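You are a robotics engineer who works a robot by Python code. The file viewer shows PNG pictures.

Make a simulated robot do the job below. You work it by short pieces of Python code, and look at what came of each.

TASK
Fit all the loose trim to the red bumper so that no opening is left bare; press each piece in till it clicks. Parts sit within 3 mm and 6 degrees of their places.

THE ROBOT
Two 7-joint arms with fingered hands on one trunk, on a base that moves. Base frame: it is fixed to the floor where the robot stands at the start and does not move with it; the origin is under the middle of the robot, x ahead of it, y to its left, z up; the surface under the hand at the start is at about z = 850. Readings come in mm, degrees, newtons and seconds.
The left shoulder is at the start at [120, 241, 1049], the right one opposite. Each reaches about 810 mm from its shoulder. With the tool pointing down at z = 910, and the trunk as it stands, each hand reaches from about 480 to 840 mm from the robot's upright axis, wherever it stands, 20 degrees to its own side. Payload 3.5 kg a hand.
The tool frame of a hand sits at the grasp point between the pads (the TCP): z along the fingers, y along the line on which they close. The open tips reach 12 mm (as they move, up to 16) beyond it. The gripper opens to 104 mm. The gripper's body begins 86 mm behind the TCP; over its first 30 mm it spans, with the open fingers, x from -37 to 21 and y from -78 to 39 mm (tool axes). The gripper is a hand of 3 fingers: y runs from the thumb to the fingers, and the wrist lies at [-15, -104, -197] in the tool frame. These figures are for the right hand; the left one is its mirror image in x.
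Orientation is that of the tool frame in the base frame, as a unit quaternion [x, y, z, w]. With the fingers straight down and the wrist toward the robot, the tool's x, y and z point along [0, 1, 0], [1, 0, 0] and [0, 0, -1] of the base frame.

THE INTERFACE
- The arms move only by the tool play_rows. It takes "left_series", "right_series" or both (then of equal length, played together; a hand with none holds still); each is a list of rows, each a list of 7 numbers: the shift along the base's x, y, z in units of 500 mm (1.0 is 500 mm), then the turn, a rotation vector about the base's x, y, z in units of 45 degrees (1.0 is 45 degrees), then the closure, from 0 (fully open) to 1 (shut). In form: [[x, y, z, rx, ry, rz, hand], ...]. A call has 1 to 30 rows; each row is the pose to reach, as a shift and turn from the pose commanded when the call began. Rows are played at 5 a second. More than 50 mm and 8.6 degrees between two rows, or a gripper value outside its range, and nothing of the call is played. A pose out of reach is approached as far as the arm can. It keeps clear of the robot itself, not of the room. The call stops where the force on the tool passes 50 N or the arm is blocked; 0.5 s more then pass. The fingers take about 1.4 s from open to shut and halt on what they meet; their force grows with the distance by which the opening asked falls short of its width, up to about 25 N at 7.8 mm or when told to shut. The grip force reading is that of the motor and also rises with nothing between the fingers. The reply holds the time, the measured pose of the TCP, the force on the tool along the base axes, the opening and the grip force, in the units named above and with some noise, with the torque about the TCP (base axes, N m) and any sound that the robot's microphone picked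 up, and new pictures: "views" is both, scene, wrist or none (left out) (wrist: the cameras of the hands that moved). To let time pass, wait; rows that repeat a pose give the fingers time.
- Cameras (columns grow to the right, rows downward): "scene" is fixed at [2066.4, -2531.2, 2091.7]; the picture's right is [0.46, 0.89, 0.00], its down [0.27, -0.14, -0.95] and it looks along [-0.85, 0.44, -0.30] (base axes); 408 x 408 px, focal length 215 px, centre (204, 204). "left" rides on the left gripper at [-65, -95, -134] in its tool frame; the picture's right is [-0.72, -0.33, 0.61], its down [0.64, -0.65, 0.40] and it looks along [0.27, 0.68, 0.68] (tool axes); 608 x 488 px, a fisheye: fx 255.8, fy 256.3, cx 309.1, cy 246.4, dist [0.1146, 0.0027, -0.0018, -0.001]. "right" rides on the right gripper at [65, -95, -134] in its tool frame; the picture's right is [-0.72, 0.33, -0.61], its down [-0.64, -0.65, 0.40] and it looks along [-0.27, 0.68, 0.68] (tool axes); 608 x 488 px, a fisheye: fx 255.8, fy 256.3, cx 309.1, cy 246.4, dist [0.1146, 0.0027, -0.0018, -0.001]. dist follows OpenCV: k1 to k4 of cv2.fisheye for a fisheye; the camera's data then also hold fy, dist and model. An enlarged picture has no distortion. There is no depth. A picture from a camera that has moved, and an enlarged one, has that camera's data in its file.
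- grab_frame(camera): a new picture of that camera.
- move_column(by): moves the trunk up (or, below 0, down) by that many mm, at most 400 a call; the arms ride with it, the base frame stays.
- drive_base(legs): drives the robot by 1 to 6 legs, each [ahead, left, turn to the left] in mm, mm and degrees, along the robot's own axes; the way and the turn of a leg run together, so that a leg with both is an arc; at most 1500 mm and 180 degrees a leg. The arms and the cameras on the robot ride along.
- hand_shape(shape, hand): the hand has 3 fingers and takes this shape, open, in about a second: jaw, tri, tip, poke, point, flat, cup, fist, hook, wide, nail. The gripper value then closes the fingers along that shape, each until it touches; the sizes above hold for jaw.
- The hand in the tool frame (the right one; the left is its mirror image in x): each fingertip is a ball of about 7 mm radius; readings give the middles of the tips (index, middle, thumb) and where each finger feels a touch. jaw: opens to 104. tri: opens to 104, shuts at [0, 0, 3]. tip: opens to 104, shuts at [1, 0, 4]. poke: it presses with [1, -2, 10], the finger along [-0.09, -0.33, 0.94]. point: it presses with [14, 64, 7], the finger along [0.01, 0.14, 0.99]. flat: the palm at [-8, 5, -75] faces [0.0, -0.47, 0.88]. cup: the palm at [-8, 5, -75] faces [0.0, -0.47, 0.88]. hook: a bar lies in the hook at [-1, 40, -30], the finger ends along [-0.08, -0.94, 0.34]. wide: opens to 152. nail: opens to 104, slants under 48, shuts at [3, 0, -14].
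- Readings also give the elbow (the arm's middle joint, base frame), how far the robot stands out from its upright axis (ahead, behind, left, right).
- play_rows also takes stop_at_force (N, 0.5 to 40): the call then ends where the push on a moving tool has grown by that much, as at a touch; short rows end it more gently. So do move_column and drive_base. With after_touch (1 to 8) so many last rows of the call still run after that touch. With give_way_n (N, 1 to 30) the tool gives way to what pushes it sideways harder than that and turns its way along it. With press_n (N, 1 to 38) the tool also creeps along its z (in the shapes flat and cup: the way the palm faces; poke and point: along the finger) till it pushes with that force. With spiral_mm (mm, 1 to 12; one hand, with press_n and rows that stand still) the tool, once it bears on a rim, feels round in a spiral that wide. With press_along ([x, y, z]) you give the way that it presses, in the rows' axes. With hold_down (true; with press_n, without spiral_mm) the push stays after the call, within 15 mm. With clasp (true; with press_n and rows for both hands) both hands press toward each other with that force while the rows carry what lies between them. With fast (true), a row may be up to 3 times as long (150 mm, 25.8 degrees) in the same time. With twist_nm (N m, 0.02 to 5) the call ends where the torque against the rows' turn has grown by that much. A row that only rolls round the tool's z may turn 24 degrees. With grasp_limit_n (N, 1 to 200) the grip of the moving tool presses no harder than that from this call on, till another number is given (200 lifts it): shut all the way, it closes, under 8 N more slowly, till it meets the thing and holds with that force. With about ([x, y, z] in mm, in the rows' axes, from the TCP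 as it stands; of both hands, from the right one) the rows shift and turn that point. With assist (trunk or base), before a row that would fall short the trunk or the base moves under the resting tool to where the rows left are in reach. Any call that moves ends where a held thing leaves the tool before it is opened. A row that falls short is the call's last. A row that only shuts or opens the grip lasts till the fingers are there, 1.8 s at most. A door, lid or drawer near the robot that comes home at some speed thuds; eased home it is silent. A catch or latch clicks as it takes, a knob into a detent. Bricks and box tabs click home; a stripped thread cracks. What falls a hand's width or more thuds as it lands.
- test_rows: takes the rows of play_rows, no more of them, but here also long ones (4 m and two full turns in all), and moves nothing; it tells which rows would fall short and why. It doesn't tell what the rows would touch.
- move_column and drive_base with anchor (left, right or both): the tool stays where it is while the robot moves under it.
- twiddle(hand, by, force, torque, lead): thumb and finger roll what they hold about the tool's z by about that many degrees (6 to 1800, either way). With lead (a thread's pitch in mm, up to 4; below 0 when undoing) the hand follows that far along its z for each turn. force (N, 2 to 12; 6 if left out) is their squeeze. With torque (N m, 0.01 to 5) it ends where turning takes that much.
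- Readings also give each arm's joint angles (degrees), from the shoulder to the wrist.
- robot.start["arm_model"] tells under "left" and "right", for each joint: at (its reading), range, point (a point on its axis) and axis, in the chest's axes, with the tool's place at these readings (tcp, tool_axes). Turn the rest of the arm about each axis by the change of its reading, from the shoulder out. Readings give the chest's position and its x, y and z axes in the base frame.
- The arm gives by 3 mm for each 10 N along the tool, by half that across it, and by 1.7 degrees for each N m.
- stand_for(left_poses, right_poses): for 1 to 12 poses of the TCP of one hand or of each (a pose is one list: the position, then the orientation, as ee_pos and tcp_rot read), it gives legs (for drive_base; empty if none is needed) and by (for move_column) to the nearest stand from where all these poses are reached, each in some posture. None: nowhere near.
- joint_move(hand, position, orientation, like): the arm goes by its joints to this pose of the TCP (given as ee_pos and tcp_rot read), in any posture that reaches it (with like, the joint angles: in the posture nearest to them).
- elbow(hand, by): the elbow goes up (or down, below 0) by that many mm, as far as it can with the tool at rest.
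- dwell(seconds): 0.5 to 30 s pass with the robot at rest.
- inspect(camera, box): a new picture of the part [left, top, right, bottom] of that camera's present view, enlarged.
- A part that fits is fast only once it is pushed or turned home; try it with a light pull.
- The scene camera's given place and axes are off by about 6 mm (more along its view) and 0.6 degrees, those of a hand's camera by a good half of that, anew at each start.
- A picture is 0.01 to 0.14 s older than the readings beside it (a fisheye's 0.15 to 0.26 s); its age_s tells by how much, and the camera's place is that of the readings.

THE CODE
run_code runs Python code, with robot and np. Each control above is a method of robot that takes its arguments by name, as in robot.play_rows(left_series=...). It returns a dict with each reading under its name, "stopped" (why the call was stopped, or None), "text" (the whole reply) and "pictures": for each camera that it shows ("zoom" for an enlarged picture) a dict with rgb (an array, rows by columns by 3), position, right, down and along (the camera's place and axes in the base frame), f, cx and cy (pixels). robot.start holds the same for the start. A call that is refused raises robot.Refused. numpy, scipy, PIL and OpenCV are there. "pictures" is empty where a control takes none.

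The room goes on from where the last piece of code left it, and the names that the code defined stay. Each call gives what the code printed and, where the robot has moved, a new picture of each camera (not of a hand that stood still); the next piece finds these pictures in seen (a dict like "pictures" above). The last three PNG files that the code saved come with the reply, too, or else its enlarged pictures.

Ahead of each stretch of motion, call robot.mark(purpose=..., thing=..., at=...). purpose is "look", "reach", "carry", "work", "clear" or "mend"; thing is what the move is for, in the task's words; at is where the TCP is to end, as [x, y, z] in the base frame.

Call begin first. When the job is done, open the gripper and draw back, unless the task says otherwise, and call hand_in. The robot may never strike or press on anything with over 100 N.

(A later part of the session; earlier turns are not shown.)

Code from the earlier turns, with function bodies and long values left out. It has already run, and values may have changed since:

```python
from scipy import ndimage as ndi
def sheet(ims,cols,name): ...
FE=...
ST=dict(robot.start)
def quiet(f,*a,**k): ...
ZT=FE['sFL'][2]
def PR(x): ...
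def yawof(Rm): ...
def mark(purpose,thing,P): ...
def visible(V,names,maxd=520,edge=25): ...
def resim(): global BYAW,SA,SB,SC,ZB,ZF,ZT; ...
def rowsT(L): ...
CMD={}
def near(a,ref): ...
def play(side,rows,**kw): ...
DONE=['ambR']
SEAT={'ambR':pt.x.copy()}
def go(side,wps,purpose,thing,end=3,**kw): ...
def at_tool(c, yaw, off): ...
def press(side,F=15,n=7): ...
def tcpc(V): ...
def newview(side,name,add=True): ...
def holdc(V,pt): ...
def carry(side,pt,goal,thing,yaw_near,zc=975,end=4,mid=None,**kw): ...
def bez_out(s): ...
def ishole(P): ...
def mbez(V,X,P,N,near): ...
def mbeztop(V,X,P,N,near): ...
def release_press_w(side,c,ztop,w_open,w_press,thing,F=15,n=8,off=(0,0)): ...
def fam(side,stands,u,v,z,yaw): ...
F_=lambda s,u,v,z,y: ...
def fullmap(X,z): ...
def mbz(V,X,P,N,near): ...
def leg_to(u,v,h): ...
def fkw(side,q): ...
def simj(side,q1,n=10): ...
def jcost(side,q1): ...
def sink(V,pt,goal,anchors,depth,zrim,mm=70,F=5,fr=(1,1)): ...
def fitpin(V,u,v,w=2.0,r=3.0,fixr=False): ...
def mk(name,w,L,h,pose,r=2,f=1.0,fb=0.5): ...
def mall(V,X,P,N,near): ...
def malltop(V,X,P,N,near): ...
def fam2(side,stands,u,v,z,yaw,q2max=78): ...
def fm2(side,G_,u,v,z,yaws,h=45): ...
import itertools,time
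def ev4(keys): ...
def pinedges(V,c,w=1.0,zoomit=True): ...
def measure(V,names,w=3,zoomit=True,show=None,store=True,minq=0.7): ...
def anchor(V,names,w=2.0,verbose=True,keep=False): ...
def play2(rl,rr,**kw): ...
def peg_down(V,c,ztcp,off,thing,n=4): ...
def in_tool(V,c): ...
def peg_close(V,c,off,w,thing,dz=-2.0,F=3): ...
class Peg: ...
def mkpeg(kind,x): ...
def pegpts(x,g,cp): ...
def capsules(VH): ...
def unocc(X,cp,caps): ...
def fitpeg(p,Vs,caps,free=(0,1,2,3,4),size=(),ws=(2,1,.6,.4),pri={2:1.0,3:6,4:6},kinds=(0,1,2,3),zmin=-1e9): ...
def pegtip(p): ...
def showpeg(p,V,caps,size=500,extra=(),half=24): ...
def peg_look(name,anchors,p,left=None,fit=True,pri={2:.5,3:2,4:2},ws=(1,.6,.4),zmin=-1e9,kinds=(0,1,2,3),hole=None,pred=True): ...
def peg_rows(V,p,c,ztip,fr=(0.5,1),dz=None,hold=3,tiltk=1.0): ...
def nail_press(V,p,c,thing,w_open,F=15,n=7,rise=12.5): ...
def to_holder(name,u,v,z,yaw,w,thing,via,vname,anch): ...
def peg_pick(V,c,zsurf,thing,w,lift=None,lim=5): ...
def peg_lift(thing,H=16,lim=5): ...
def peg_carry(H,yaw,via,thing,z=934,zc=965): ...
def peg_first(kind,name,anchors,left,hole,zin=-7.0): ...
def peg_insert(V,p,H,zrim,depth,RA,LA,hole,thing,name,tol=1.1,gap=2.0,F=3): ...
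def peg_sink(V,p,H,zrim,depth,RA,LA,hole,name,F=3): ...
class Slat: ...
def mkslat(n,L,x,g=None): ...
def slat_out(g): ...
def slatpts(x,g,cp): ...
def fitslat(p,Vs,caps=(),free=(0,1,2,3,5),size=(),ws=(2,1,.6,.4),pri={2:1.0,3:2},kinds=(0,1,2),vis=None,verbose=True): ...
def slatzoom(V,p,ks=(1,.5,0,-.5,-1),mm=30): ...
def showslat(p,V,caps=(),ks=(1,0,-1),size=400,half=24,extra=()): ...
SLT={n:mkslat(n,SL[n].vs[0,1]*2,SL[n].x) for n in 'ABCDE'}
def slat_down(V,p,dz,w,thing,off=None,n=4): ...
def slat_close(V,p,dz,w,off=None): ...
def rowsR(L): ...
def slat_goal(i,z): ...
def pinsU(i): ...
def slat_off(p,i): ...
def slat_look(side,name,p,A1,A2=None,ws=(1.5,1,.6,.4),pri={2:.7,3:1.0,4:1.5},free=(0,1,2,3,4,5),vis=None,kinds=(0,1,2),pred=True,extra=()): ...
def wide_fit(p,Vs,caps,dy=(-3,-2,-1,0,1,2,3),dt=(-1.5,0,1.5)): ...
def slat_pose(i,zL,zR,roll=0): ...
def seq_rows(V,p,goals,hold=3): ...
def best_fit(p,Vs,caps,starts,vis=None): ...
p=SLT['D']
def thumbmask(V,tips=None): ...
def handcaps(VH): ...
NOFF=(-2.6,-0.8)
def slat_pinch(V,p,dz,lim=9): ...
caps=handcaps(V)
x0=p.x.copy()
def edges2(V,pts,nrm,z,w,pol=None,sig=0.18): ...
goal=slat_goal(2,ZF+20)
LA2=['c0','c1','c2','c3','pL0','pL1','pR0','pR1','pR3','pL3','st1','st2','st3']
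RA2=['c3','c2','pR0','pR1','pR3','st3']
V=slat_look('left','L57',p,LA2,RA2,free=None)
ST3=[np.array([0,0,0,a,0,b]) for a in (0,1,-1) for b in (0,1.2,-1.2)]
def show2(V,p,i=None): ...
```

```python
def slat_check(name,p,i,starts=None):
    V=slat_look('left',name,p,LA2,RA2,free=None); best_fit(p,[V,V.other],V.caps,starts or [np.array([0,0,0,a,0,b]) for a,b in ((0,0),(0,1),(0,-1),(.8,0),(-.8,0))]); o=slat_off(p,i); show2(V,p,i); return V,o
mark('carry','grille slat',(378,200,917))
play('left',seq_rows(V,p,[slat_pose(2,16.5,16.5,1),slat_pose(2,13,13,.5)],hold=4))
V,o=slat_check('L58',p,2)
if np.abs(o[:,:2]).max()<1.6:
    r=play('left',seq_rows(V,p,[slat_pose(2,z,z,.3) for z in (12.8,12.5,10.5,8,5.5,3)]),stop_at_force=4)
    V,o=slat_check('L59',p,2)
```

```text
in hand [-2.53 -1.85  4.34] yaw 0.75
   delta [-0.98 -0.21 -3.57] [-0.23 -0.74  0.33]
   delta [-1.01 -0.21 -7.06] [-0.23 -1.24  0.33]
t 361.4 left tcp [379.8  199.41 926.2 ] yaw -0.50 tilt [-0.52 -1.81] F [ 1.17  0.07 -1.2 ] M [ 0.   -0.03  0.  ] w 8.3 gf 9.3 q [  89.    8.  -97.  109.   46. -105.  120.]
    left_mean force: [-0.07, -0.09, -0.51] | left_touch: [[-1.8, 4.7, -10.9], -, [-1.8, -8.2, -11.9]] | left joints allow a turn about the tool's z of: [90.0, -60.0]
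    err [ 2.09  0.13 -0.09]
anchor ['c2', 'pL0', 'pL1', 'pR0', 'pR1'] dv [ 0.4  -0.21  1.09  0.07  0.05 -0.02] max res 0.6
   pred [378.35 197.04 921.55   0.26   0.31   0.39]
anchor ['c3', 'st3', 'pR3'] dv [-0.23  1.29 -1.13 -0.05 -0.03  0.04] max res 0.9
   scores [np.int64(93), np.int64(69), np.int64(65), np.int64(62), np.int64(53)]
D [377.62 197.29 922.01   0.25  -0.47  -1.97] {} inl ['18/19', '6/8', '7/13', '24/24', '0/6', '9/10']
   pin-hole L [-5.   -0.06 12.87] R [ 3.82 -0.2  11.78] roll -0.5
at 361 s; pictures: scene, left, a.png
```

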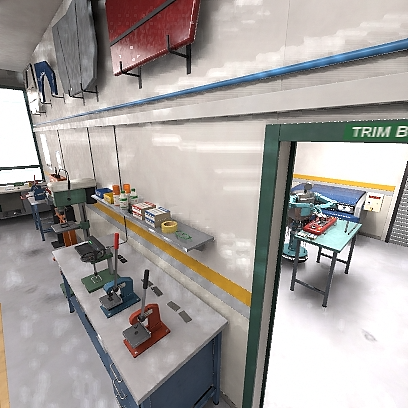

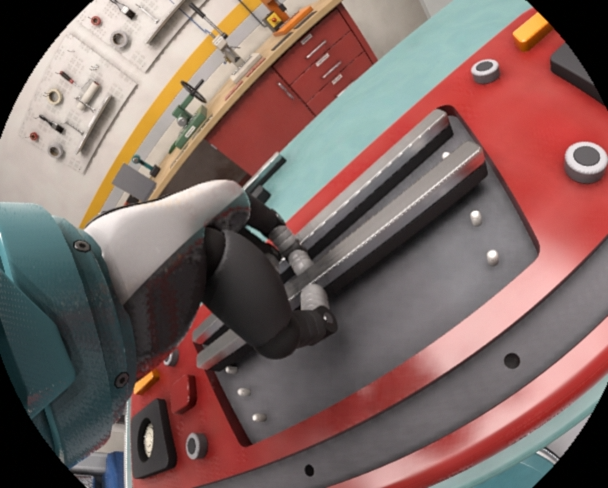

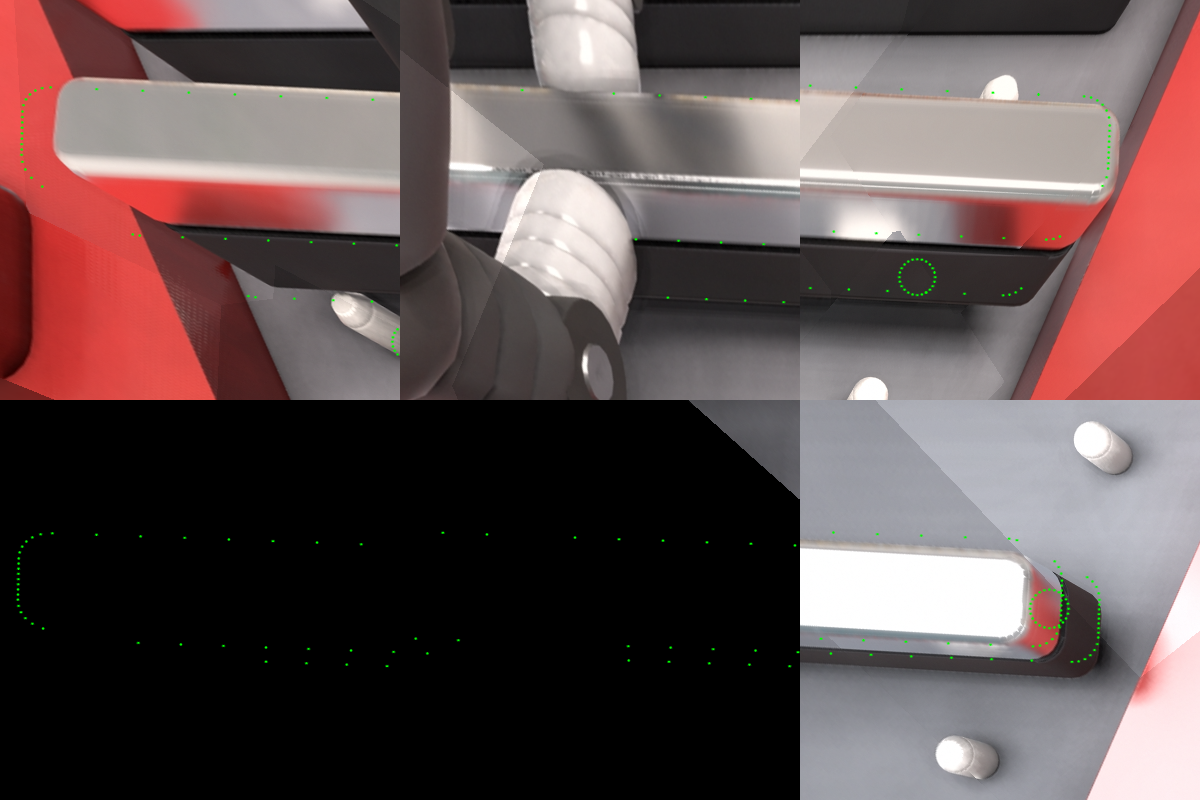

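```python
def search_fit(p,Vs,caps,ya=np.arange(-5,5.1,.6),ta=np.arange(-4,4.1,.6),vis=None,top=4):
    # coarse scan of yaw and lengthwise tilt about the pinch, scored on blurred gradient at the model's edges
    x0=p.x.copy(); sc=[]; c0=x0[:3]+PR(x0)@[0,0,p.h-4]; ax=3 if abs(near(x0[5],0))<45 else 4
    for a in ya:
        for b in ta:
            x=x0.copy(); x[5]+=a; x[ax]+=b; x[:3]=c0-PR(x)@[0,0,p.h-4]; s=0
            for V in Vs:
                X,ok,kd,n,End=slatpts(x,p.g,V.pos()); ok&=mall(V,X,0,0,0)&(kd!=1 if p.g['zb']>0 else True); n3=np.c_[n,0*n[:,0]][ok]; Q=X[ok]
                I=V.sample(np.stack([Q+n3*1.3,Q-n3*1.3])).astype(float); d=I[0]-I[1]; good=(I.sum(2)>0).all(0)
                s+=(np.minimum(np.where(kd[ok]==2,-d.mean(1),np.abs(d).max(1)*.6),50)*good).sum()
            sc.append((s,x))
    sc.sort(key=lambda a:-a[0]); p.x=x0; return best_fit(p,Vs,caps,[a[1]-x0 for a in sc[:top]],vis=vis)
p.x=np.array([378.35,197.04,921.55,0.26,0.31,0.39]); t0=time.time(); search_fit(p,[V,V.other],V.caps); print(time.time()-t0); o=slat_off(p,2); holdc(V,p); show2(V,p,2); print(ST['left_fingertips'])
```

```text
scores [np.int64(200), np.int64(199), np.int64(199), np.int64(183)]
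D [377.88 196.44 921.43  -0.51   1.06  -3.34] {} inl ['36/36', '17/23', '26/40', '35/35', '14/15', '18/21']
4.201435804367065
   pin-hole L [-8.02  0.92 10.6 ] R [ 6.32  0.51 12.9 ] roll 1.1
in hand [-3.12 -2.32  4.46] yaw -2.97
[[-3.3, 9.9, -12.9], [8.7, -3.0, -57.8], [-2.5, -15.1, -14.5]]
at 361 s; pictures: a.png
```

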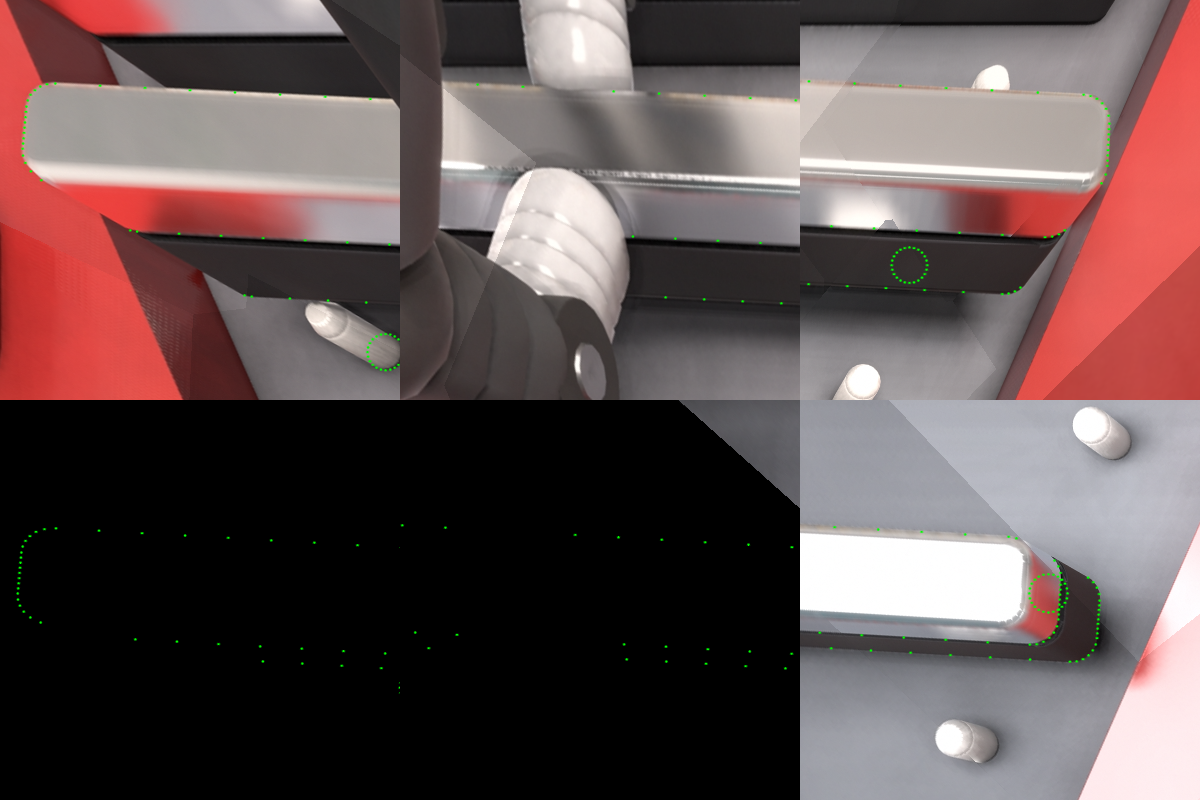

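```python
def slat_check(name,p,i,vis=None):
    V=slat_look('left',name,p,LA2,RA2,free=None); x0=p.x.copy()
    quiet(fitslat,p,[V,V.other],V.caps,free=(0,1,2,3,5),ws=(2,1.2),pri={2:1},vis=vis)
    X,ok,kd,n,End=slatpts(p.x,p.g,V.pos()); ok&=mall(V,X,0,0,0)&(kd==2); E,m=edges2(V,X[ok,:2],n[ok],X[ok,2],.6,pol=[-.58]*3); good=(m>10).mean()
    if good>.8: fitslat(p,[V,V.other],V.caps,free=(0,1,2,3,4,5),ws=(1,.6,.4),pri={2:.7,4:1.5},vis=vis)
    else: p.x=x0; search_fit(p,[V,V.other],V.caps,vis=vis)
    o=slat_off(p,i); holdc(V,p); show2(V,p,i); print(ST['left_fingertips']); return V,o
g1=p.x.copy(); g1[2]+=2.5; g1[3]=0
play('left',seq_rows(V,p,[g1,slat_pose(2,14,14,1),slat_pose(2,13.3,13.3,1)],hold=3))
V,o=slat_check('L60',p,2)
```

```text
in hand [-3.12 -2.32  4.46] yaw -2.97
   delta [ 0.   -0.04  2.53] [ 0.51 -0.   -0.  ]
   delta [-1.05  0.8   2.28] [ 0.57 -0.05  3.54]
   delta [-1.05  0.8   1.58] [ 0.57 -0.05  3.54]
t 362.7 left tcp [377.7  199.72 927.2 ] yaw 3.03 tilt [ 0.04 -1.72] F [-0.59 -0.24 -0.5 ] M [-0.01 -0.01 -0.02] w 8.3 gf 9.5 q [  91.    6.  -99.  108.   50. -106.  124.]
    left_mean force: [-0.43, -0.28, -0.57] | left_touch: [[-2.0, 5.1, -11.1], -, [-2.2, -7.8, -12.3]] | left joints allow a turn about the tool's z of: [90.0, -60.0]
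    err [ 1.05 -0.36 -0.68]
anchor ['c2', 'st3', 'pL0', 'pL1', 'pR0', 'pR1'] dv [-0.06  0.77 -0.19 -0.01 -0.   -0.05] max res 0.6
   pred [376.44 197.51 922.58  -0.09   0.97   0.02]
anchor ['c3', 'st3', 'pR3'] dv [-0.24  1.29 -1.11 -0.05 -0.03  0.04] max res 0.9
D [376.43 197.5  922.55  -0.06   1.05   0.07] {} inl ['36/38', '19/25', '28/40', '35/35', '13/15', '15/21']
   pin-hole L [ 0.31 -0.34 12.75] R [ 0.87 -0.34 12.99] roll 1.0
in hand [-3.11 -2.32  4.5 ] yaw -2.91
[[-3.3, 9.9, -12.9], [8.7, -3.0, -57.8], [-2.5, -15.1, -14.5]]
at 363 s; pictures: scene, left, a.png
```

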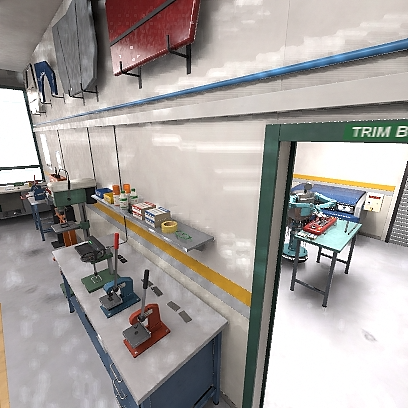

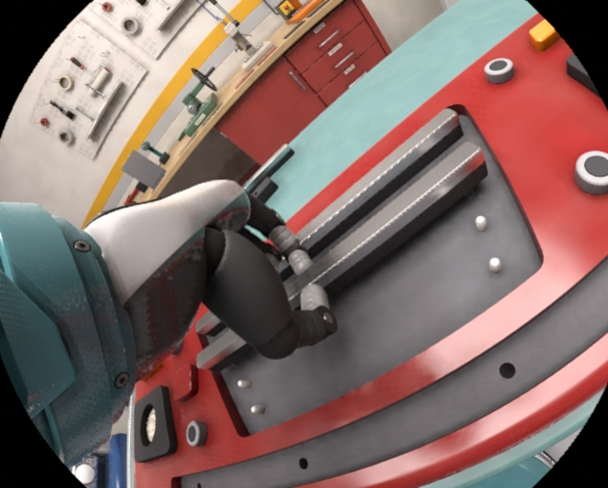

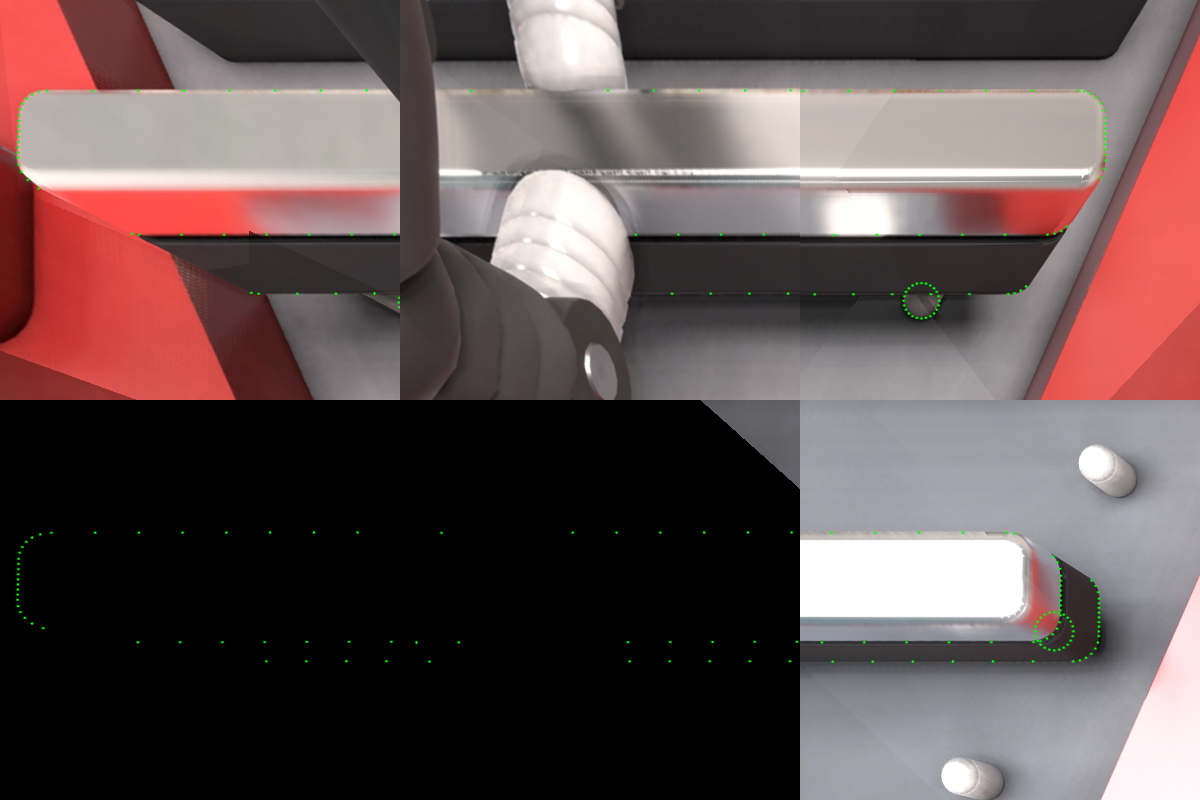

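```python
r=play('left',seq_rows(V,p,[slat_pose(2,z,z,1) for z in (12,9,6,3.5)],hold=3),stop_at_force=4)
V,o=slat_check('L61',p,2)
```

```text
in hand [-3.11 -2.32  4.5 ] yaw -2.91
   delta [ 0.58 -0.34 -0.86] [ 0.06 -0.05  0.14]
   delta [ 0.58 -0.34 -3.86] [ 0.06 -0.05  0.14]
   delta [ 0.58 -0.34 -6.86] [ 0.06 -0.05  0.14]
   delta [ 0.58 -0.34 -9.36] [ 0.06 -0.05  0.14]
t 364.3 left tcp [377.82 200.83 919.6 ] yaw 3.44 tilt [-0.02 -1.63] F [-0.11  0.34  0.3 ] M [ 0.01  0.01 -0.01] w 7.8 gf 9.6 q [  91.    5. -101.  107.   50. -105.  126.]
    left_mean force: [-0.02, 0.59, -0.09] | left_touch: [[-1.7, 5.5, -10.9], -, [-1.8, -9.1, -12.7]] | left joints allow a turn about the tool's z of: [90.0, -60.0]
    err [0.59 1.09 1.09]
anchor ['c2', 'st3', 'pL0', 'pL1', 'pR0', 'pR1'] dv [ 0.23 -0.48  0.79  0.09  0.01 -0.  ] max res 0.5
   pred [376.9  196.73 913.95  -0.09   1.04   0.53]
anchor ['c3', 'st3', 'pR3'] dv [-0.24  1.33 -1.13 -0.05 -0.03  0.04] max res 1.0
D [377.06 196.94 913.     0.37   1.76   0.32] {} inl ['30/30', '13/14', '41/41', '11/15', '3/6', '20/20']
   pin-hole L [0.19 0.23 4.1 ] R [-0.25  0.22  2.55] roll 1.8
in hand [-2.92 -2.17  5.47] yaw -3.12
[[-3.3, 9.9, -12.9], [8.7, -3.0, -57.8], [-2.5, -15.1, -14.5]]
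at 364 s; pictures: scene, left, a.png
```

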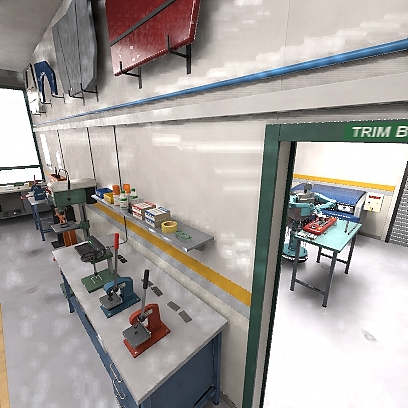

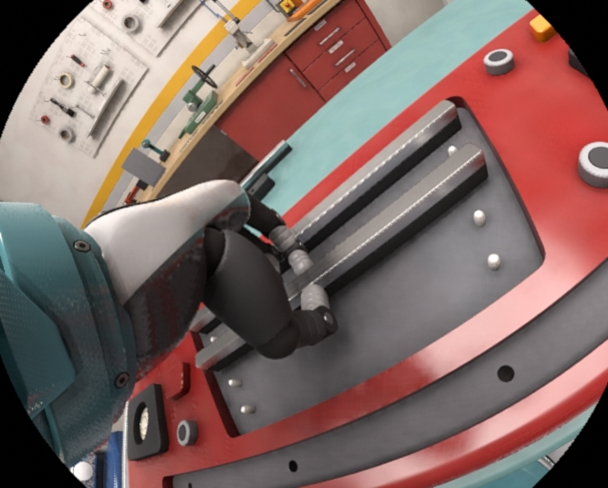

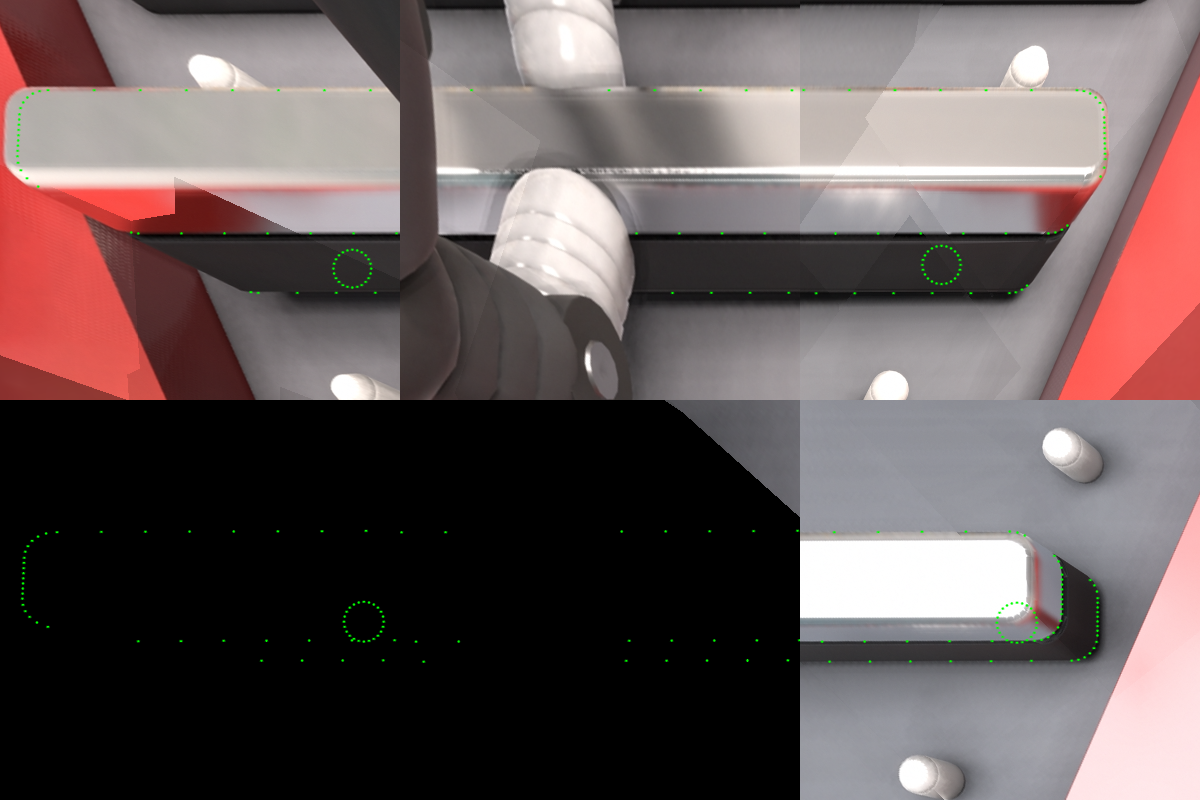

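```python
def nail_press(V,p,c,thing,w_open,F=15,n=7,rise=12.5,offy=-0.8):
    side=V.cam; P,Rm=tcpc(V); d=at_tool(c,yawof(Rm),(2.8 if side=='right' else -2.8,offy))-P[:2]; d=np.clip(d,-2,2); mark('work',thing,(P[0]+d[0],P[1]+d[1],P[2]+rise-4))
    L=[(0,0,0,0,w_open)]+[(d[0]*k,d[1]*k,rise*k,0,w_open) for k in (.4,.85)]+[(d[0],d[1],rise,0,w_open-6),(d[0],d[1],rise,0,0)]
    play(side,rowsT(L),grasp_limit_n=200); print('   tips',ST[side+'_fingertips']); r=press(side,F,n); print('   tips',ST[side+'_fingertips']); CMD[side]=(CMD[side][0]-[0,0,2.5],CMD[side][1]); return r
def slat_seated(name,p,i):
    p.x=np.array(slat_goal(i,ZF)); V=slat_look('left',name,p,LA2,RA2,free=None,pred=False); best_fit(p,[V,V.other],V.caps,[np.zeros(6),np.array([0,0,1.5,.6,0,0]),np.array([0,0,1.5,-.6,0,0])]); o=slat_off(p,i); show2(V,p); return V,o
r=nail_press(V,p,slat_goal(2,ZF),'grille slat',20,F=25,n=9,offy=-1.5)
V,o=slat_seated('L62',p,2)
```

```text
t 367.5 left tcp [377.99 199.63 932.3 ] yaw 3.51 tilt [-0.04 -1.79] F [ 0.48 -0.14  0.  ] M [-0.02 -0.02  0.  ] w 0.0 gf 25.1 q [  92.    6.  -99.  108.   51. -106.  125.]
    left joints allow a turn about the tool's z of: [90.0, -60.0]
    err [ 1.28 -0.16  1.29]
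   tips [[-3.7, 4.7, -13.1], [8.8, -4.4, -46.4], [-1.7, -7.1, -15.3]]
t 369.6 left tcp [377.97 199.22 922.9 ] yaw 3.44 tilt [-0.69 -2.45] F [-1.4   5.11 26.4 ] M [-0.16 -0.01 -0.02] w 0.0 gf 24.6 q [  91.    6. -100.  108.   49. -105.  126.]
    left_mean force: [-2.6, 1.59, 18.58] | left joints allow a turn about the tool's z of: [90.0, -60.0] | heard: snap
    err [ 1.26 -0.57 -8.11]
   tips [[-4.4, 3.6, -14.4], [8.5, -2.2, -58.2], [-1.5, -7.2, -16.1]]
anchor ['c2', 'st3', 'pL0', 'pL1', 'pR0', 'pR1'] dv [0.43 0.68 0.13 0.05 0.14 0.07] max res 0.6
anchor ['c3', 'st3', 'pR1', 'pR3'] dv [-0.33  0.38  0.77 -0.02  0.03  0.02] max res 0.9
   scores [np.int64(196), np.int64(195), np.int64(195)]
D [376.81 197.13 909.41   0.11   0.02   0.28] {} inl ['26/26', '42/42', '41/41', '34/34', '21/21', '19/20']
   pin-hole L [ 0.37  0.03 -0.04] R [ 0.07  0.02 -0.49] roll 0.0
at 370 s; pictures: scene, left, a.png
```

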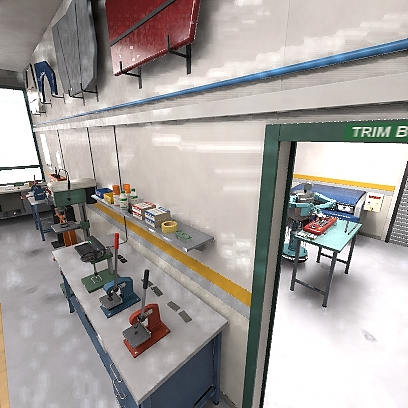

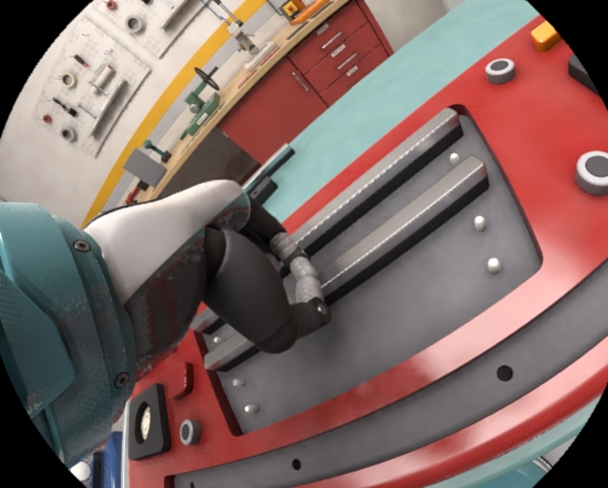

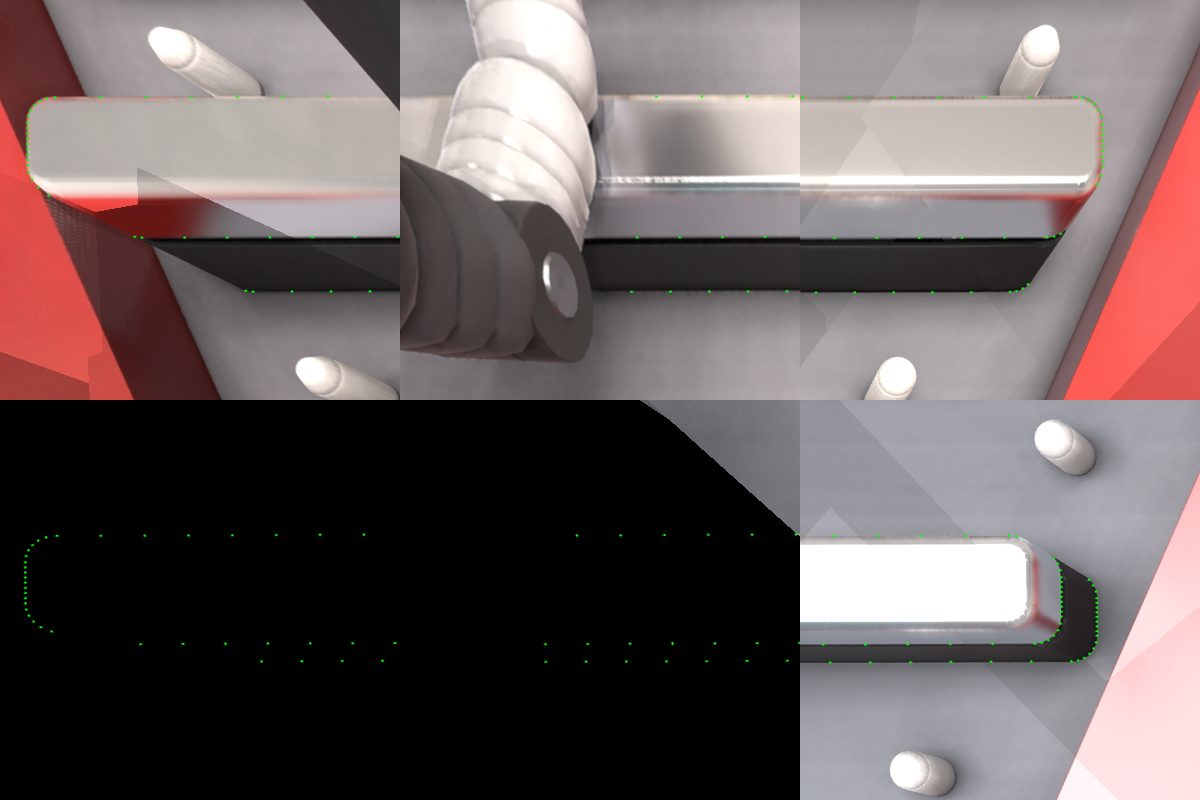

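```python
SEAT['D']=p.x.copy(); DONE.append('D')
for n in ('NL','NR','FR','FL'): FE['d'+n]=[*FE['s'+n][:2],ZT+9.8,6.96]
o1=measure(V,['dNL','dNR','dFR'],w=1.5,store=False); o2=measure(V.other,['dNR','dFR'],w=1.5,store=False)
p=SLT['E']; c=at_tool(p.x,-89.8,NOFF); P0=CMD['left'][0]
go('left',[(P0[0],P0[1],962,0),(425,430,965,-42),(c[0],c[1],950,-87),(c[0],c[1],880,-89.8)],'reach','grille slat',end=4,w=27,gfrom=.15,gto=.5)
V=newview('left','L63',add=False); anchor(V,visible(V,['st0','dNL','dFL'],maxd=600)); caps=handcaps(V); slatzoom(V,p); fitslat(p,[V],caps,free=(0,1,5),ws=(3,2,1,.6,.4)); print(in_tool(V,p.x)); sheet(showslat(p,V,caps,half=30),3,'a.png')
```

```text
L62 dNL [324.12 362.47   7.08   0.1    1.  ] d [-0.13 -0.7 ]
L62 dNR [325.36  31.27   6.99   0.     1.  ] d [-0.12  0.29]
L62 dFR [433.58 -10.47   7.07   0.06   1.  ] d [-0.09  0.19]
L62o dNR [325.43  30.84   6.99   0.     1.  ] d [-0.04 -0.13]
L62o dFR [433.5  -10.8    6.97   0.     1.  ] d [-0.17 -0.14]
t 374.1 left tcp [386.61 728.41 881.3 ] yaw -89.92 tilt [ 0.65 -1.14] F [0.56 0.14 0.1 ] M [ 0.01 -0.04  0.04] w 27.4 gf 0.1 q [ 108.  112. -118.  102.  120.  -68.  -92.]
    left_mean force: [0.08, 0.07, -0.22] | left joints allow a turn about the tool's z of: [130.0, -60.0]
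    err [0.11 1.5  1.3 ]
anchor ['st0'] dv [ 0.21  0.75 -0.21 -0.05  0.01 -0.03] max res 0.1
E [383.78 728.21 849.5    0.     0.   -89.84] {} inl ['28/28', '30/31', '28/28', '26/26', '4/4', '2/2']
[-4.07  1.77 31.36]
at 374 s; pictures: scene, left, a.png
```

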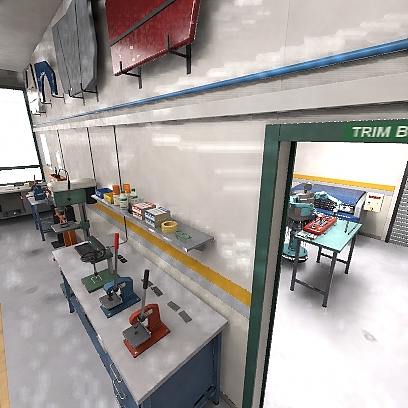

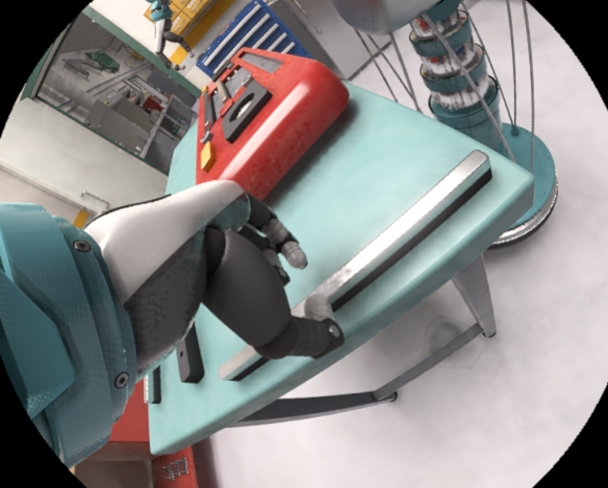

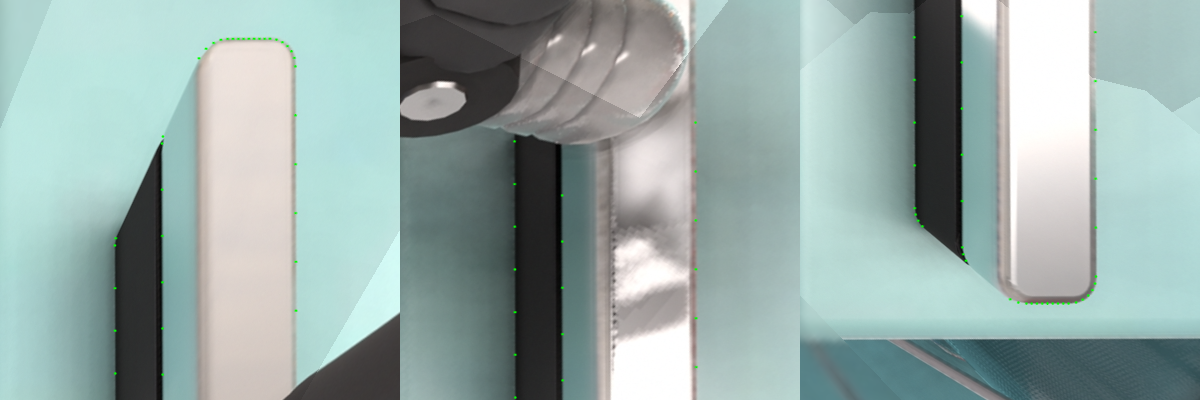

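```python
FE['dNR'][:2]=[325.42,30.95]; FE['dFR'][:2]=[433.53,-10.7]; FE['dNL'][:2]=[324.2,362.9]
slat_down(V,p,-16.4,25,'grille slat',off=NOFF)
V=newview('left','L64',add=False); anchor(V,['st0']); caps=handcaps(V); slatzoom(V,p); fitslat(p,[V],caps,free=(0,1,2,5),ws=(2,1,.6,.4),pri={2:1}); print(in_tool(V,p.x),ST['left_fingertips']); ims=showslat(p,V,caps,half=30)
e=in_tool(V,p.x)
if abs(e[1])<4 and abs(e[2]-5.4)<2.5:
    slat_pinch(V,p,-16.4,lim=7)
    V=newview('left','L65',add=False); anchor(V,['st0']); caps=handcaps(V); slatzoom(V,p); fitslat(p,[V],caps,free=(0,1,2,3,5),ws=(4,3,2,1,.6,.4),pri={2:.5}); holdc(V,p); ims+=showslat(p,V,caps,half=30)
sheet(ims,3,'a.png')
```

```text
move [ -0.88  -2.19 -26.05]
t 375.6 left tcp [387.42 727.96 855.  ] yaw -89.92 tilt [ 0.65 -1.14] F [-0.58  1.22  0.5 ] M [-0.   -0.01 -0.01] w 25.9 gf 0.0 q [ 108.  110. -124.  100.  122.  -63.  -95.]
    left_mean force: [-0.44, 0.11, -0.07] | left joints allow a turn about the tool's z of: [130.0, -50.0]
    err [1.79 3.24 1.05]
no anchors
E [383.73 727.91 849.66   0.     0.   -89.72] {} inl ['12/12', '29/29', '30/30', '34/34', '4/4', '2/2']
[-2.8  -0.45  4.58] [[-2.0, 19.9, -14.2], [8.9, -3.8, -47.0], [-2.1, -21.4, -14.3]]
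   move [-0.12 -0.29  0.78] 0.1041676682165189
t 377.8 left tcp [386.9  725.19 854.9 ] yaw -89.92 tilt [ 0.65 -1.14] F [-0.78  0.54  0.9 ] M [-0.   -0.01  0.05] w 9.0 gf 7.7 q [ 108.  110. -124.  100.  122.  -63.  -95.]
    left_mean force: [0.03, -0.1, 0.15] | left_touch: [[-3.3, 6.1, -11.5], -, [-2.1, -8.8, -13.0]] | left joints allow a turn about the tool's z of: [130.0, -50.0]
    err [1.4  0.76 0.17]
   tips [[-4.4, 11.0, -13.4], [9.0, -4.8, -52.7], [-3.3, -14.1, -14.9]]
no anchors
E [383.62 727.86 849.67   1.66   0.   -89.01] {} inl ['20/20', '20/30', '30/30', '33/33', '4/4', '1/2']
in hand [-4.02 -1.55  4.5 ] yaw 0.83
at 378 s; pictures: scene, left, a.png
```

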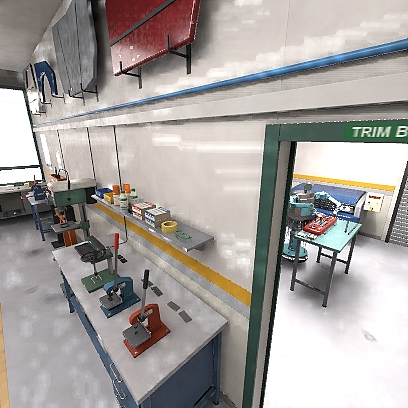

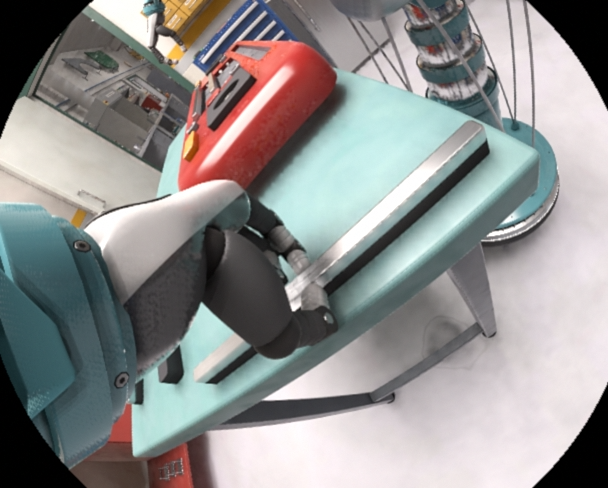

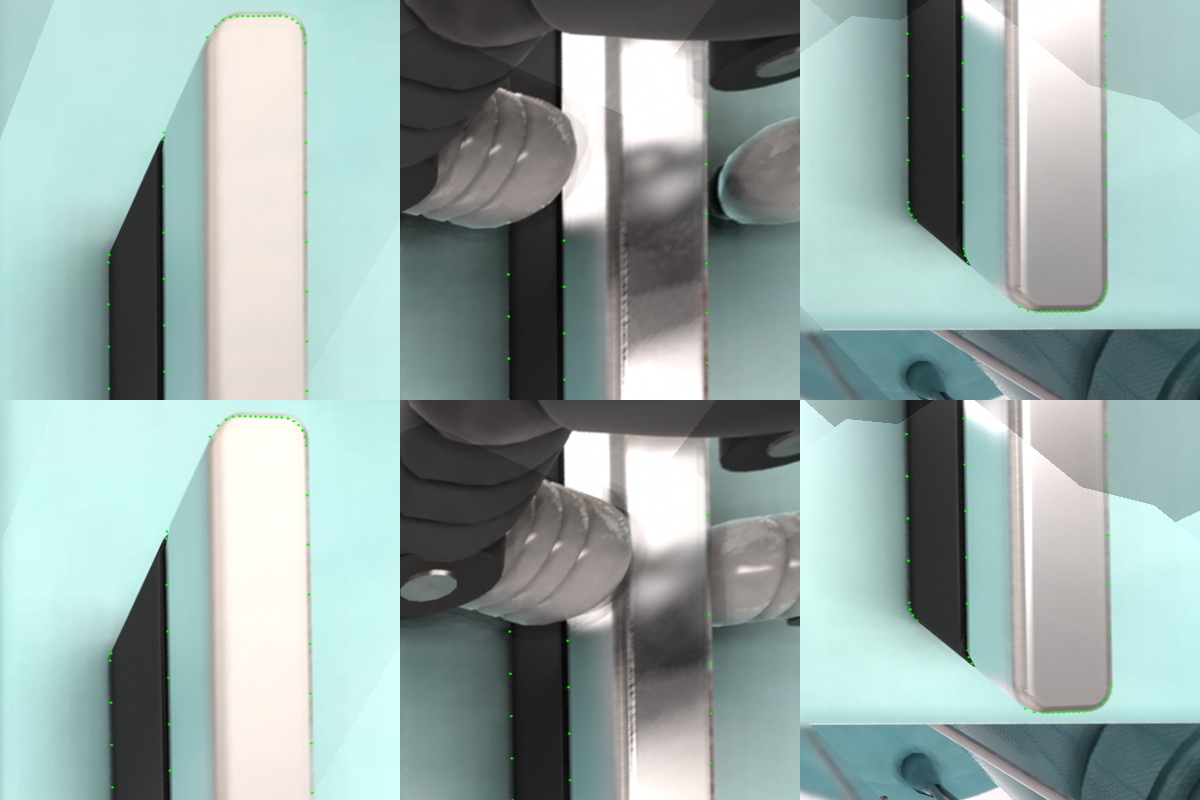

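```python
LA2=['c0','c1','c2','c3','pL0','pL1','pR0','pR1','dNR','dFR','st1','st2','st3']; RA2=['c3','c2','pR0','pR1','dNR','dFR','st3']
carry('left',p,slat_goal(3,ZF+18),'grille slat',0,zc=962,mid=[(440,450,970,-45)])
def vis3(V,X,kd): return ~((kd==1)&(X[:,2]<ZF+22-0.7*11*(V.pos()[2]-932)/max(1,abs(V.pos()[0]-X[:,0].mean())-18)))
V,o=slat_check('L66',p,3)
```

```text
to [403.59 201.14 932.27] -0.6037624566259104 [ 1.05 -0.91]
t 382.5 left tcp [401.96 203.03 933.1 ] yaw -0.66 tilt [ 2.06 -0.48] F [-0.05 -0.51 -0.3 ] M [-0.02  0.03  0.03] w 8.8 gf 7.1 q [  94.    9.  -99.  106.   51. -101.  116.]
    left_mean force: [-0.21, 0.03, -0.41] | left_touch: [[-1.2, 5.7, -11.7], -, [-1.2, -8.1, -12.7]] | left joints allow a turn about the tool's z of: [250.0, -80.0]
    err [-1.63  1.89  0.83]
anchor ['c2', 'dFR', 'pL0', 'pL1', 'pR0', 'pR1'] dv [-0.16 -0.02 -1.05 -0.02  0.02 -0.05] max res 0.7
   pred [401.68 199.31 927.25   0.72   0.44   0.09]
anchor ['c3', 'dNR', 'dFR', 'st3'] dv [-0.96  0.24  0.21 -0.01  0.01 -0.01] max res 0.4
   scores [np.int64(209), np.int64(209), np.int64(194), np.int64(187)]
E [401.7  200.73 926.9    1.97   1.78  -0.94] {} inl ['47/47', '31/31', '12/47', '36/36', '11/12', '18/19']
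   pin-hole L [-2.25 -3.43 21.52] R [ 2.98 -3.61 12.92] roll 1.8
in hand [-2.61 -1.54  4.91] yaw -0.21
[[-2.7, 10.9, -13.1], [9.4, -1.9, -59.1], [-2.0, -14.0, -15.8]]
at 383 s; pictures: scene, left, a.png
```

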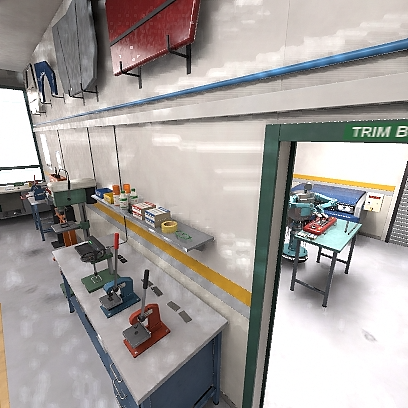

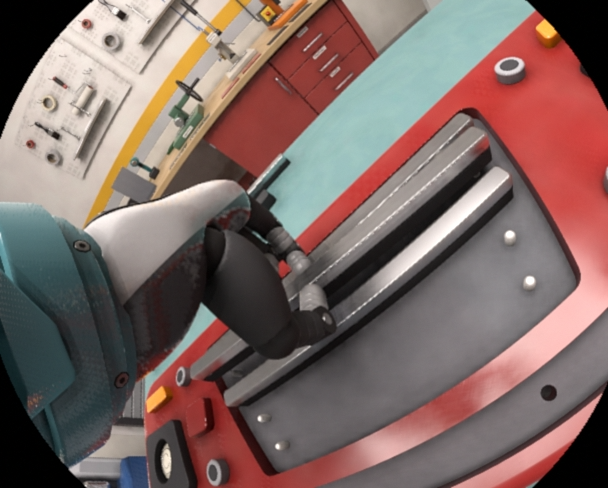

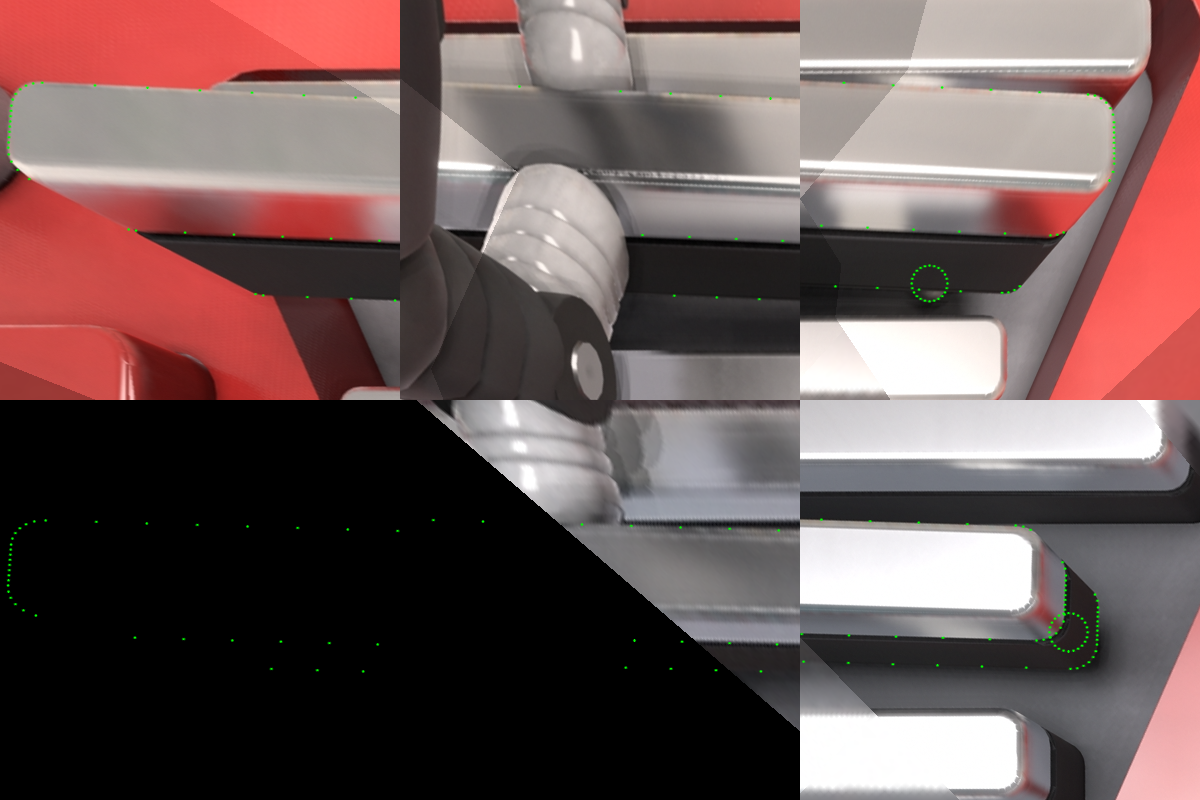

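```python
mark('carry','grille slat',(403,200,923))
play('left',seq_rows(V,p,[slat_pose(3,17.5,15,1.2),slat_pose(3,13.4,13.4,1)],hold=4))
V,o=slat_check('L67',p,3)
```

```text
in hand [-2.61 -1.54  4.91] yaw -0.21
   delta [ 0.26 -3.38 -1.01] [-1.37 -0.61  1.16]
   delta [ 0.24 -3.33 -3.88] [-1.94 -0.8   1.17]
t 383.8 left tcp [404.47 199.56 928.1 ] yaw 0.49 tilt [ 0.25 -1.1 ] F [-0.86  0.26 -0.4 ] M [0.02 0.01 0.01] w 8.8 gf 7.1 q [  93.    8.  -99.  106.   50. -101.  118.]
    left_mean force: [0.28, 0.3, -0.66] | left_touch: [[-1.3, 6.0, -11.1], -, [-0.9, -8.0, -12.7]] | left joints allow a turn about the tool's z of: [90.0, -70.0]
    err [ 0.64  1.76 -0.29]
anchor ['c2', 'dFR', 'pL0', 'pR0', 'pR1'] dv [-1.21 -0.24  0.61  0.07  0.01  0.04] max res 0.7
   pred [402.76 196.24 923.75   0.27   1.04   0.23]
anchor ['c3', 'dNR', 'dFR', 'st3'] dv [-0.98  0.25  0.24 -0.01  0.01 -0.02] max res 0.4
E [402.8  196.24 923.77   0.28   1.24   0.18] {} inl ['47/48', '21/24', '16/30', '35/35', '10/13', '16/18']
   pin-hole L [-0.81  0.97 14.72] R [-0.65  0.97 13.46] roll 1.2
in hand [-2.63 -1.51  4.88] yaw -0.30
[[-2.7, 10.9, -13.1], [9.4, -1.9, -59.1], [-2.0, -14.0, -15.8]]
at 384 s; pictures: scene, left, a.png
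```

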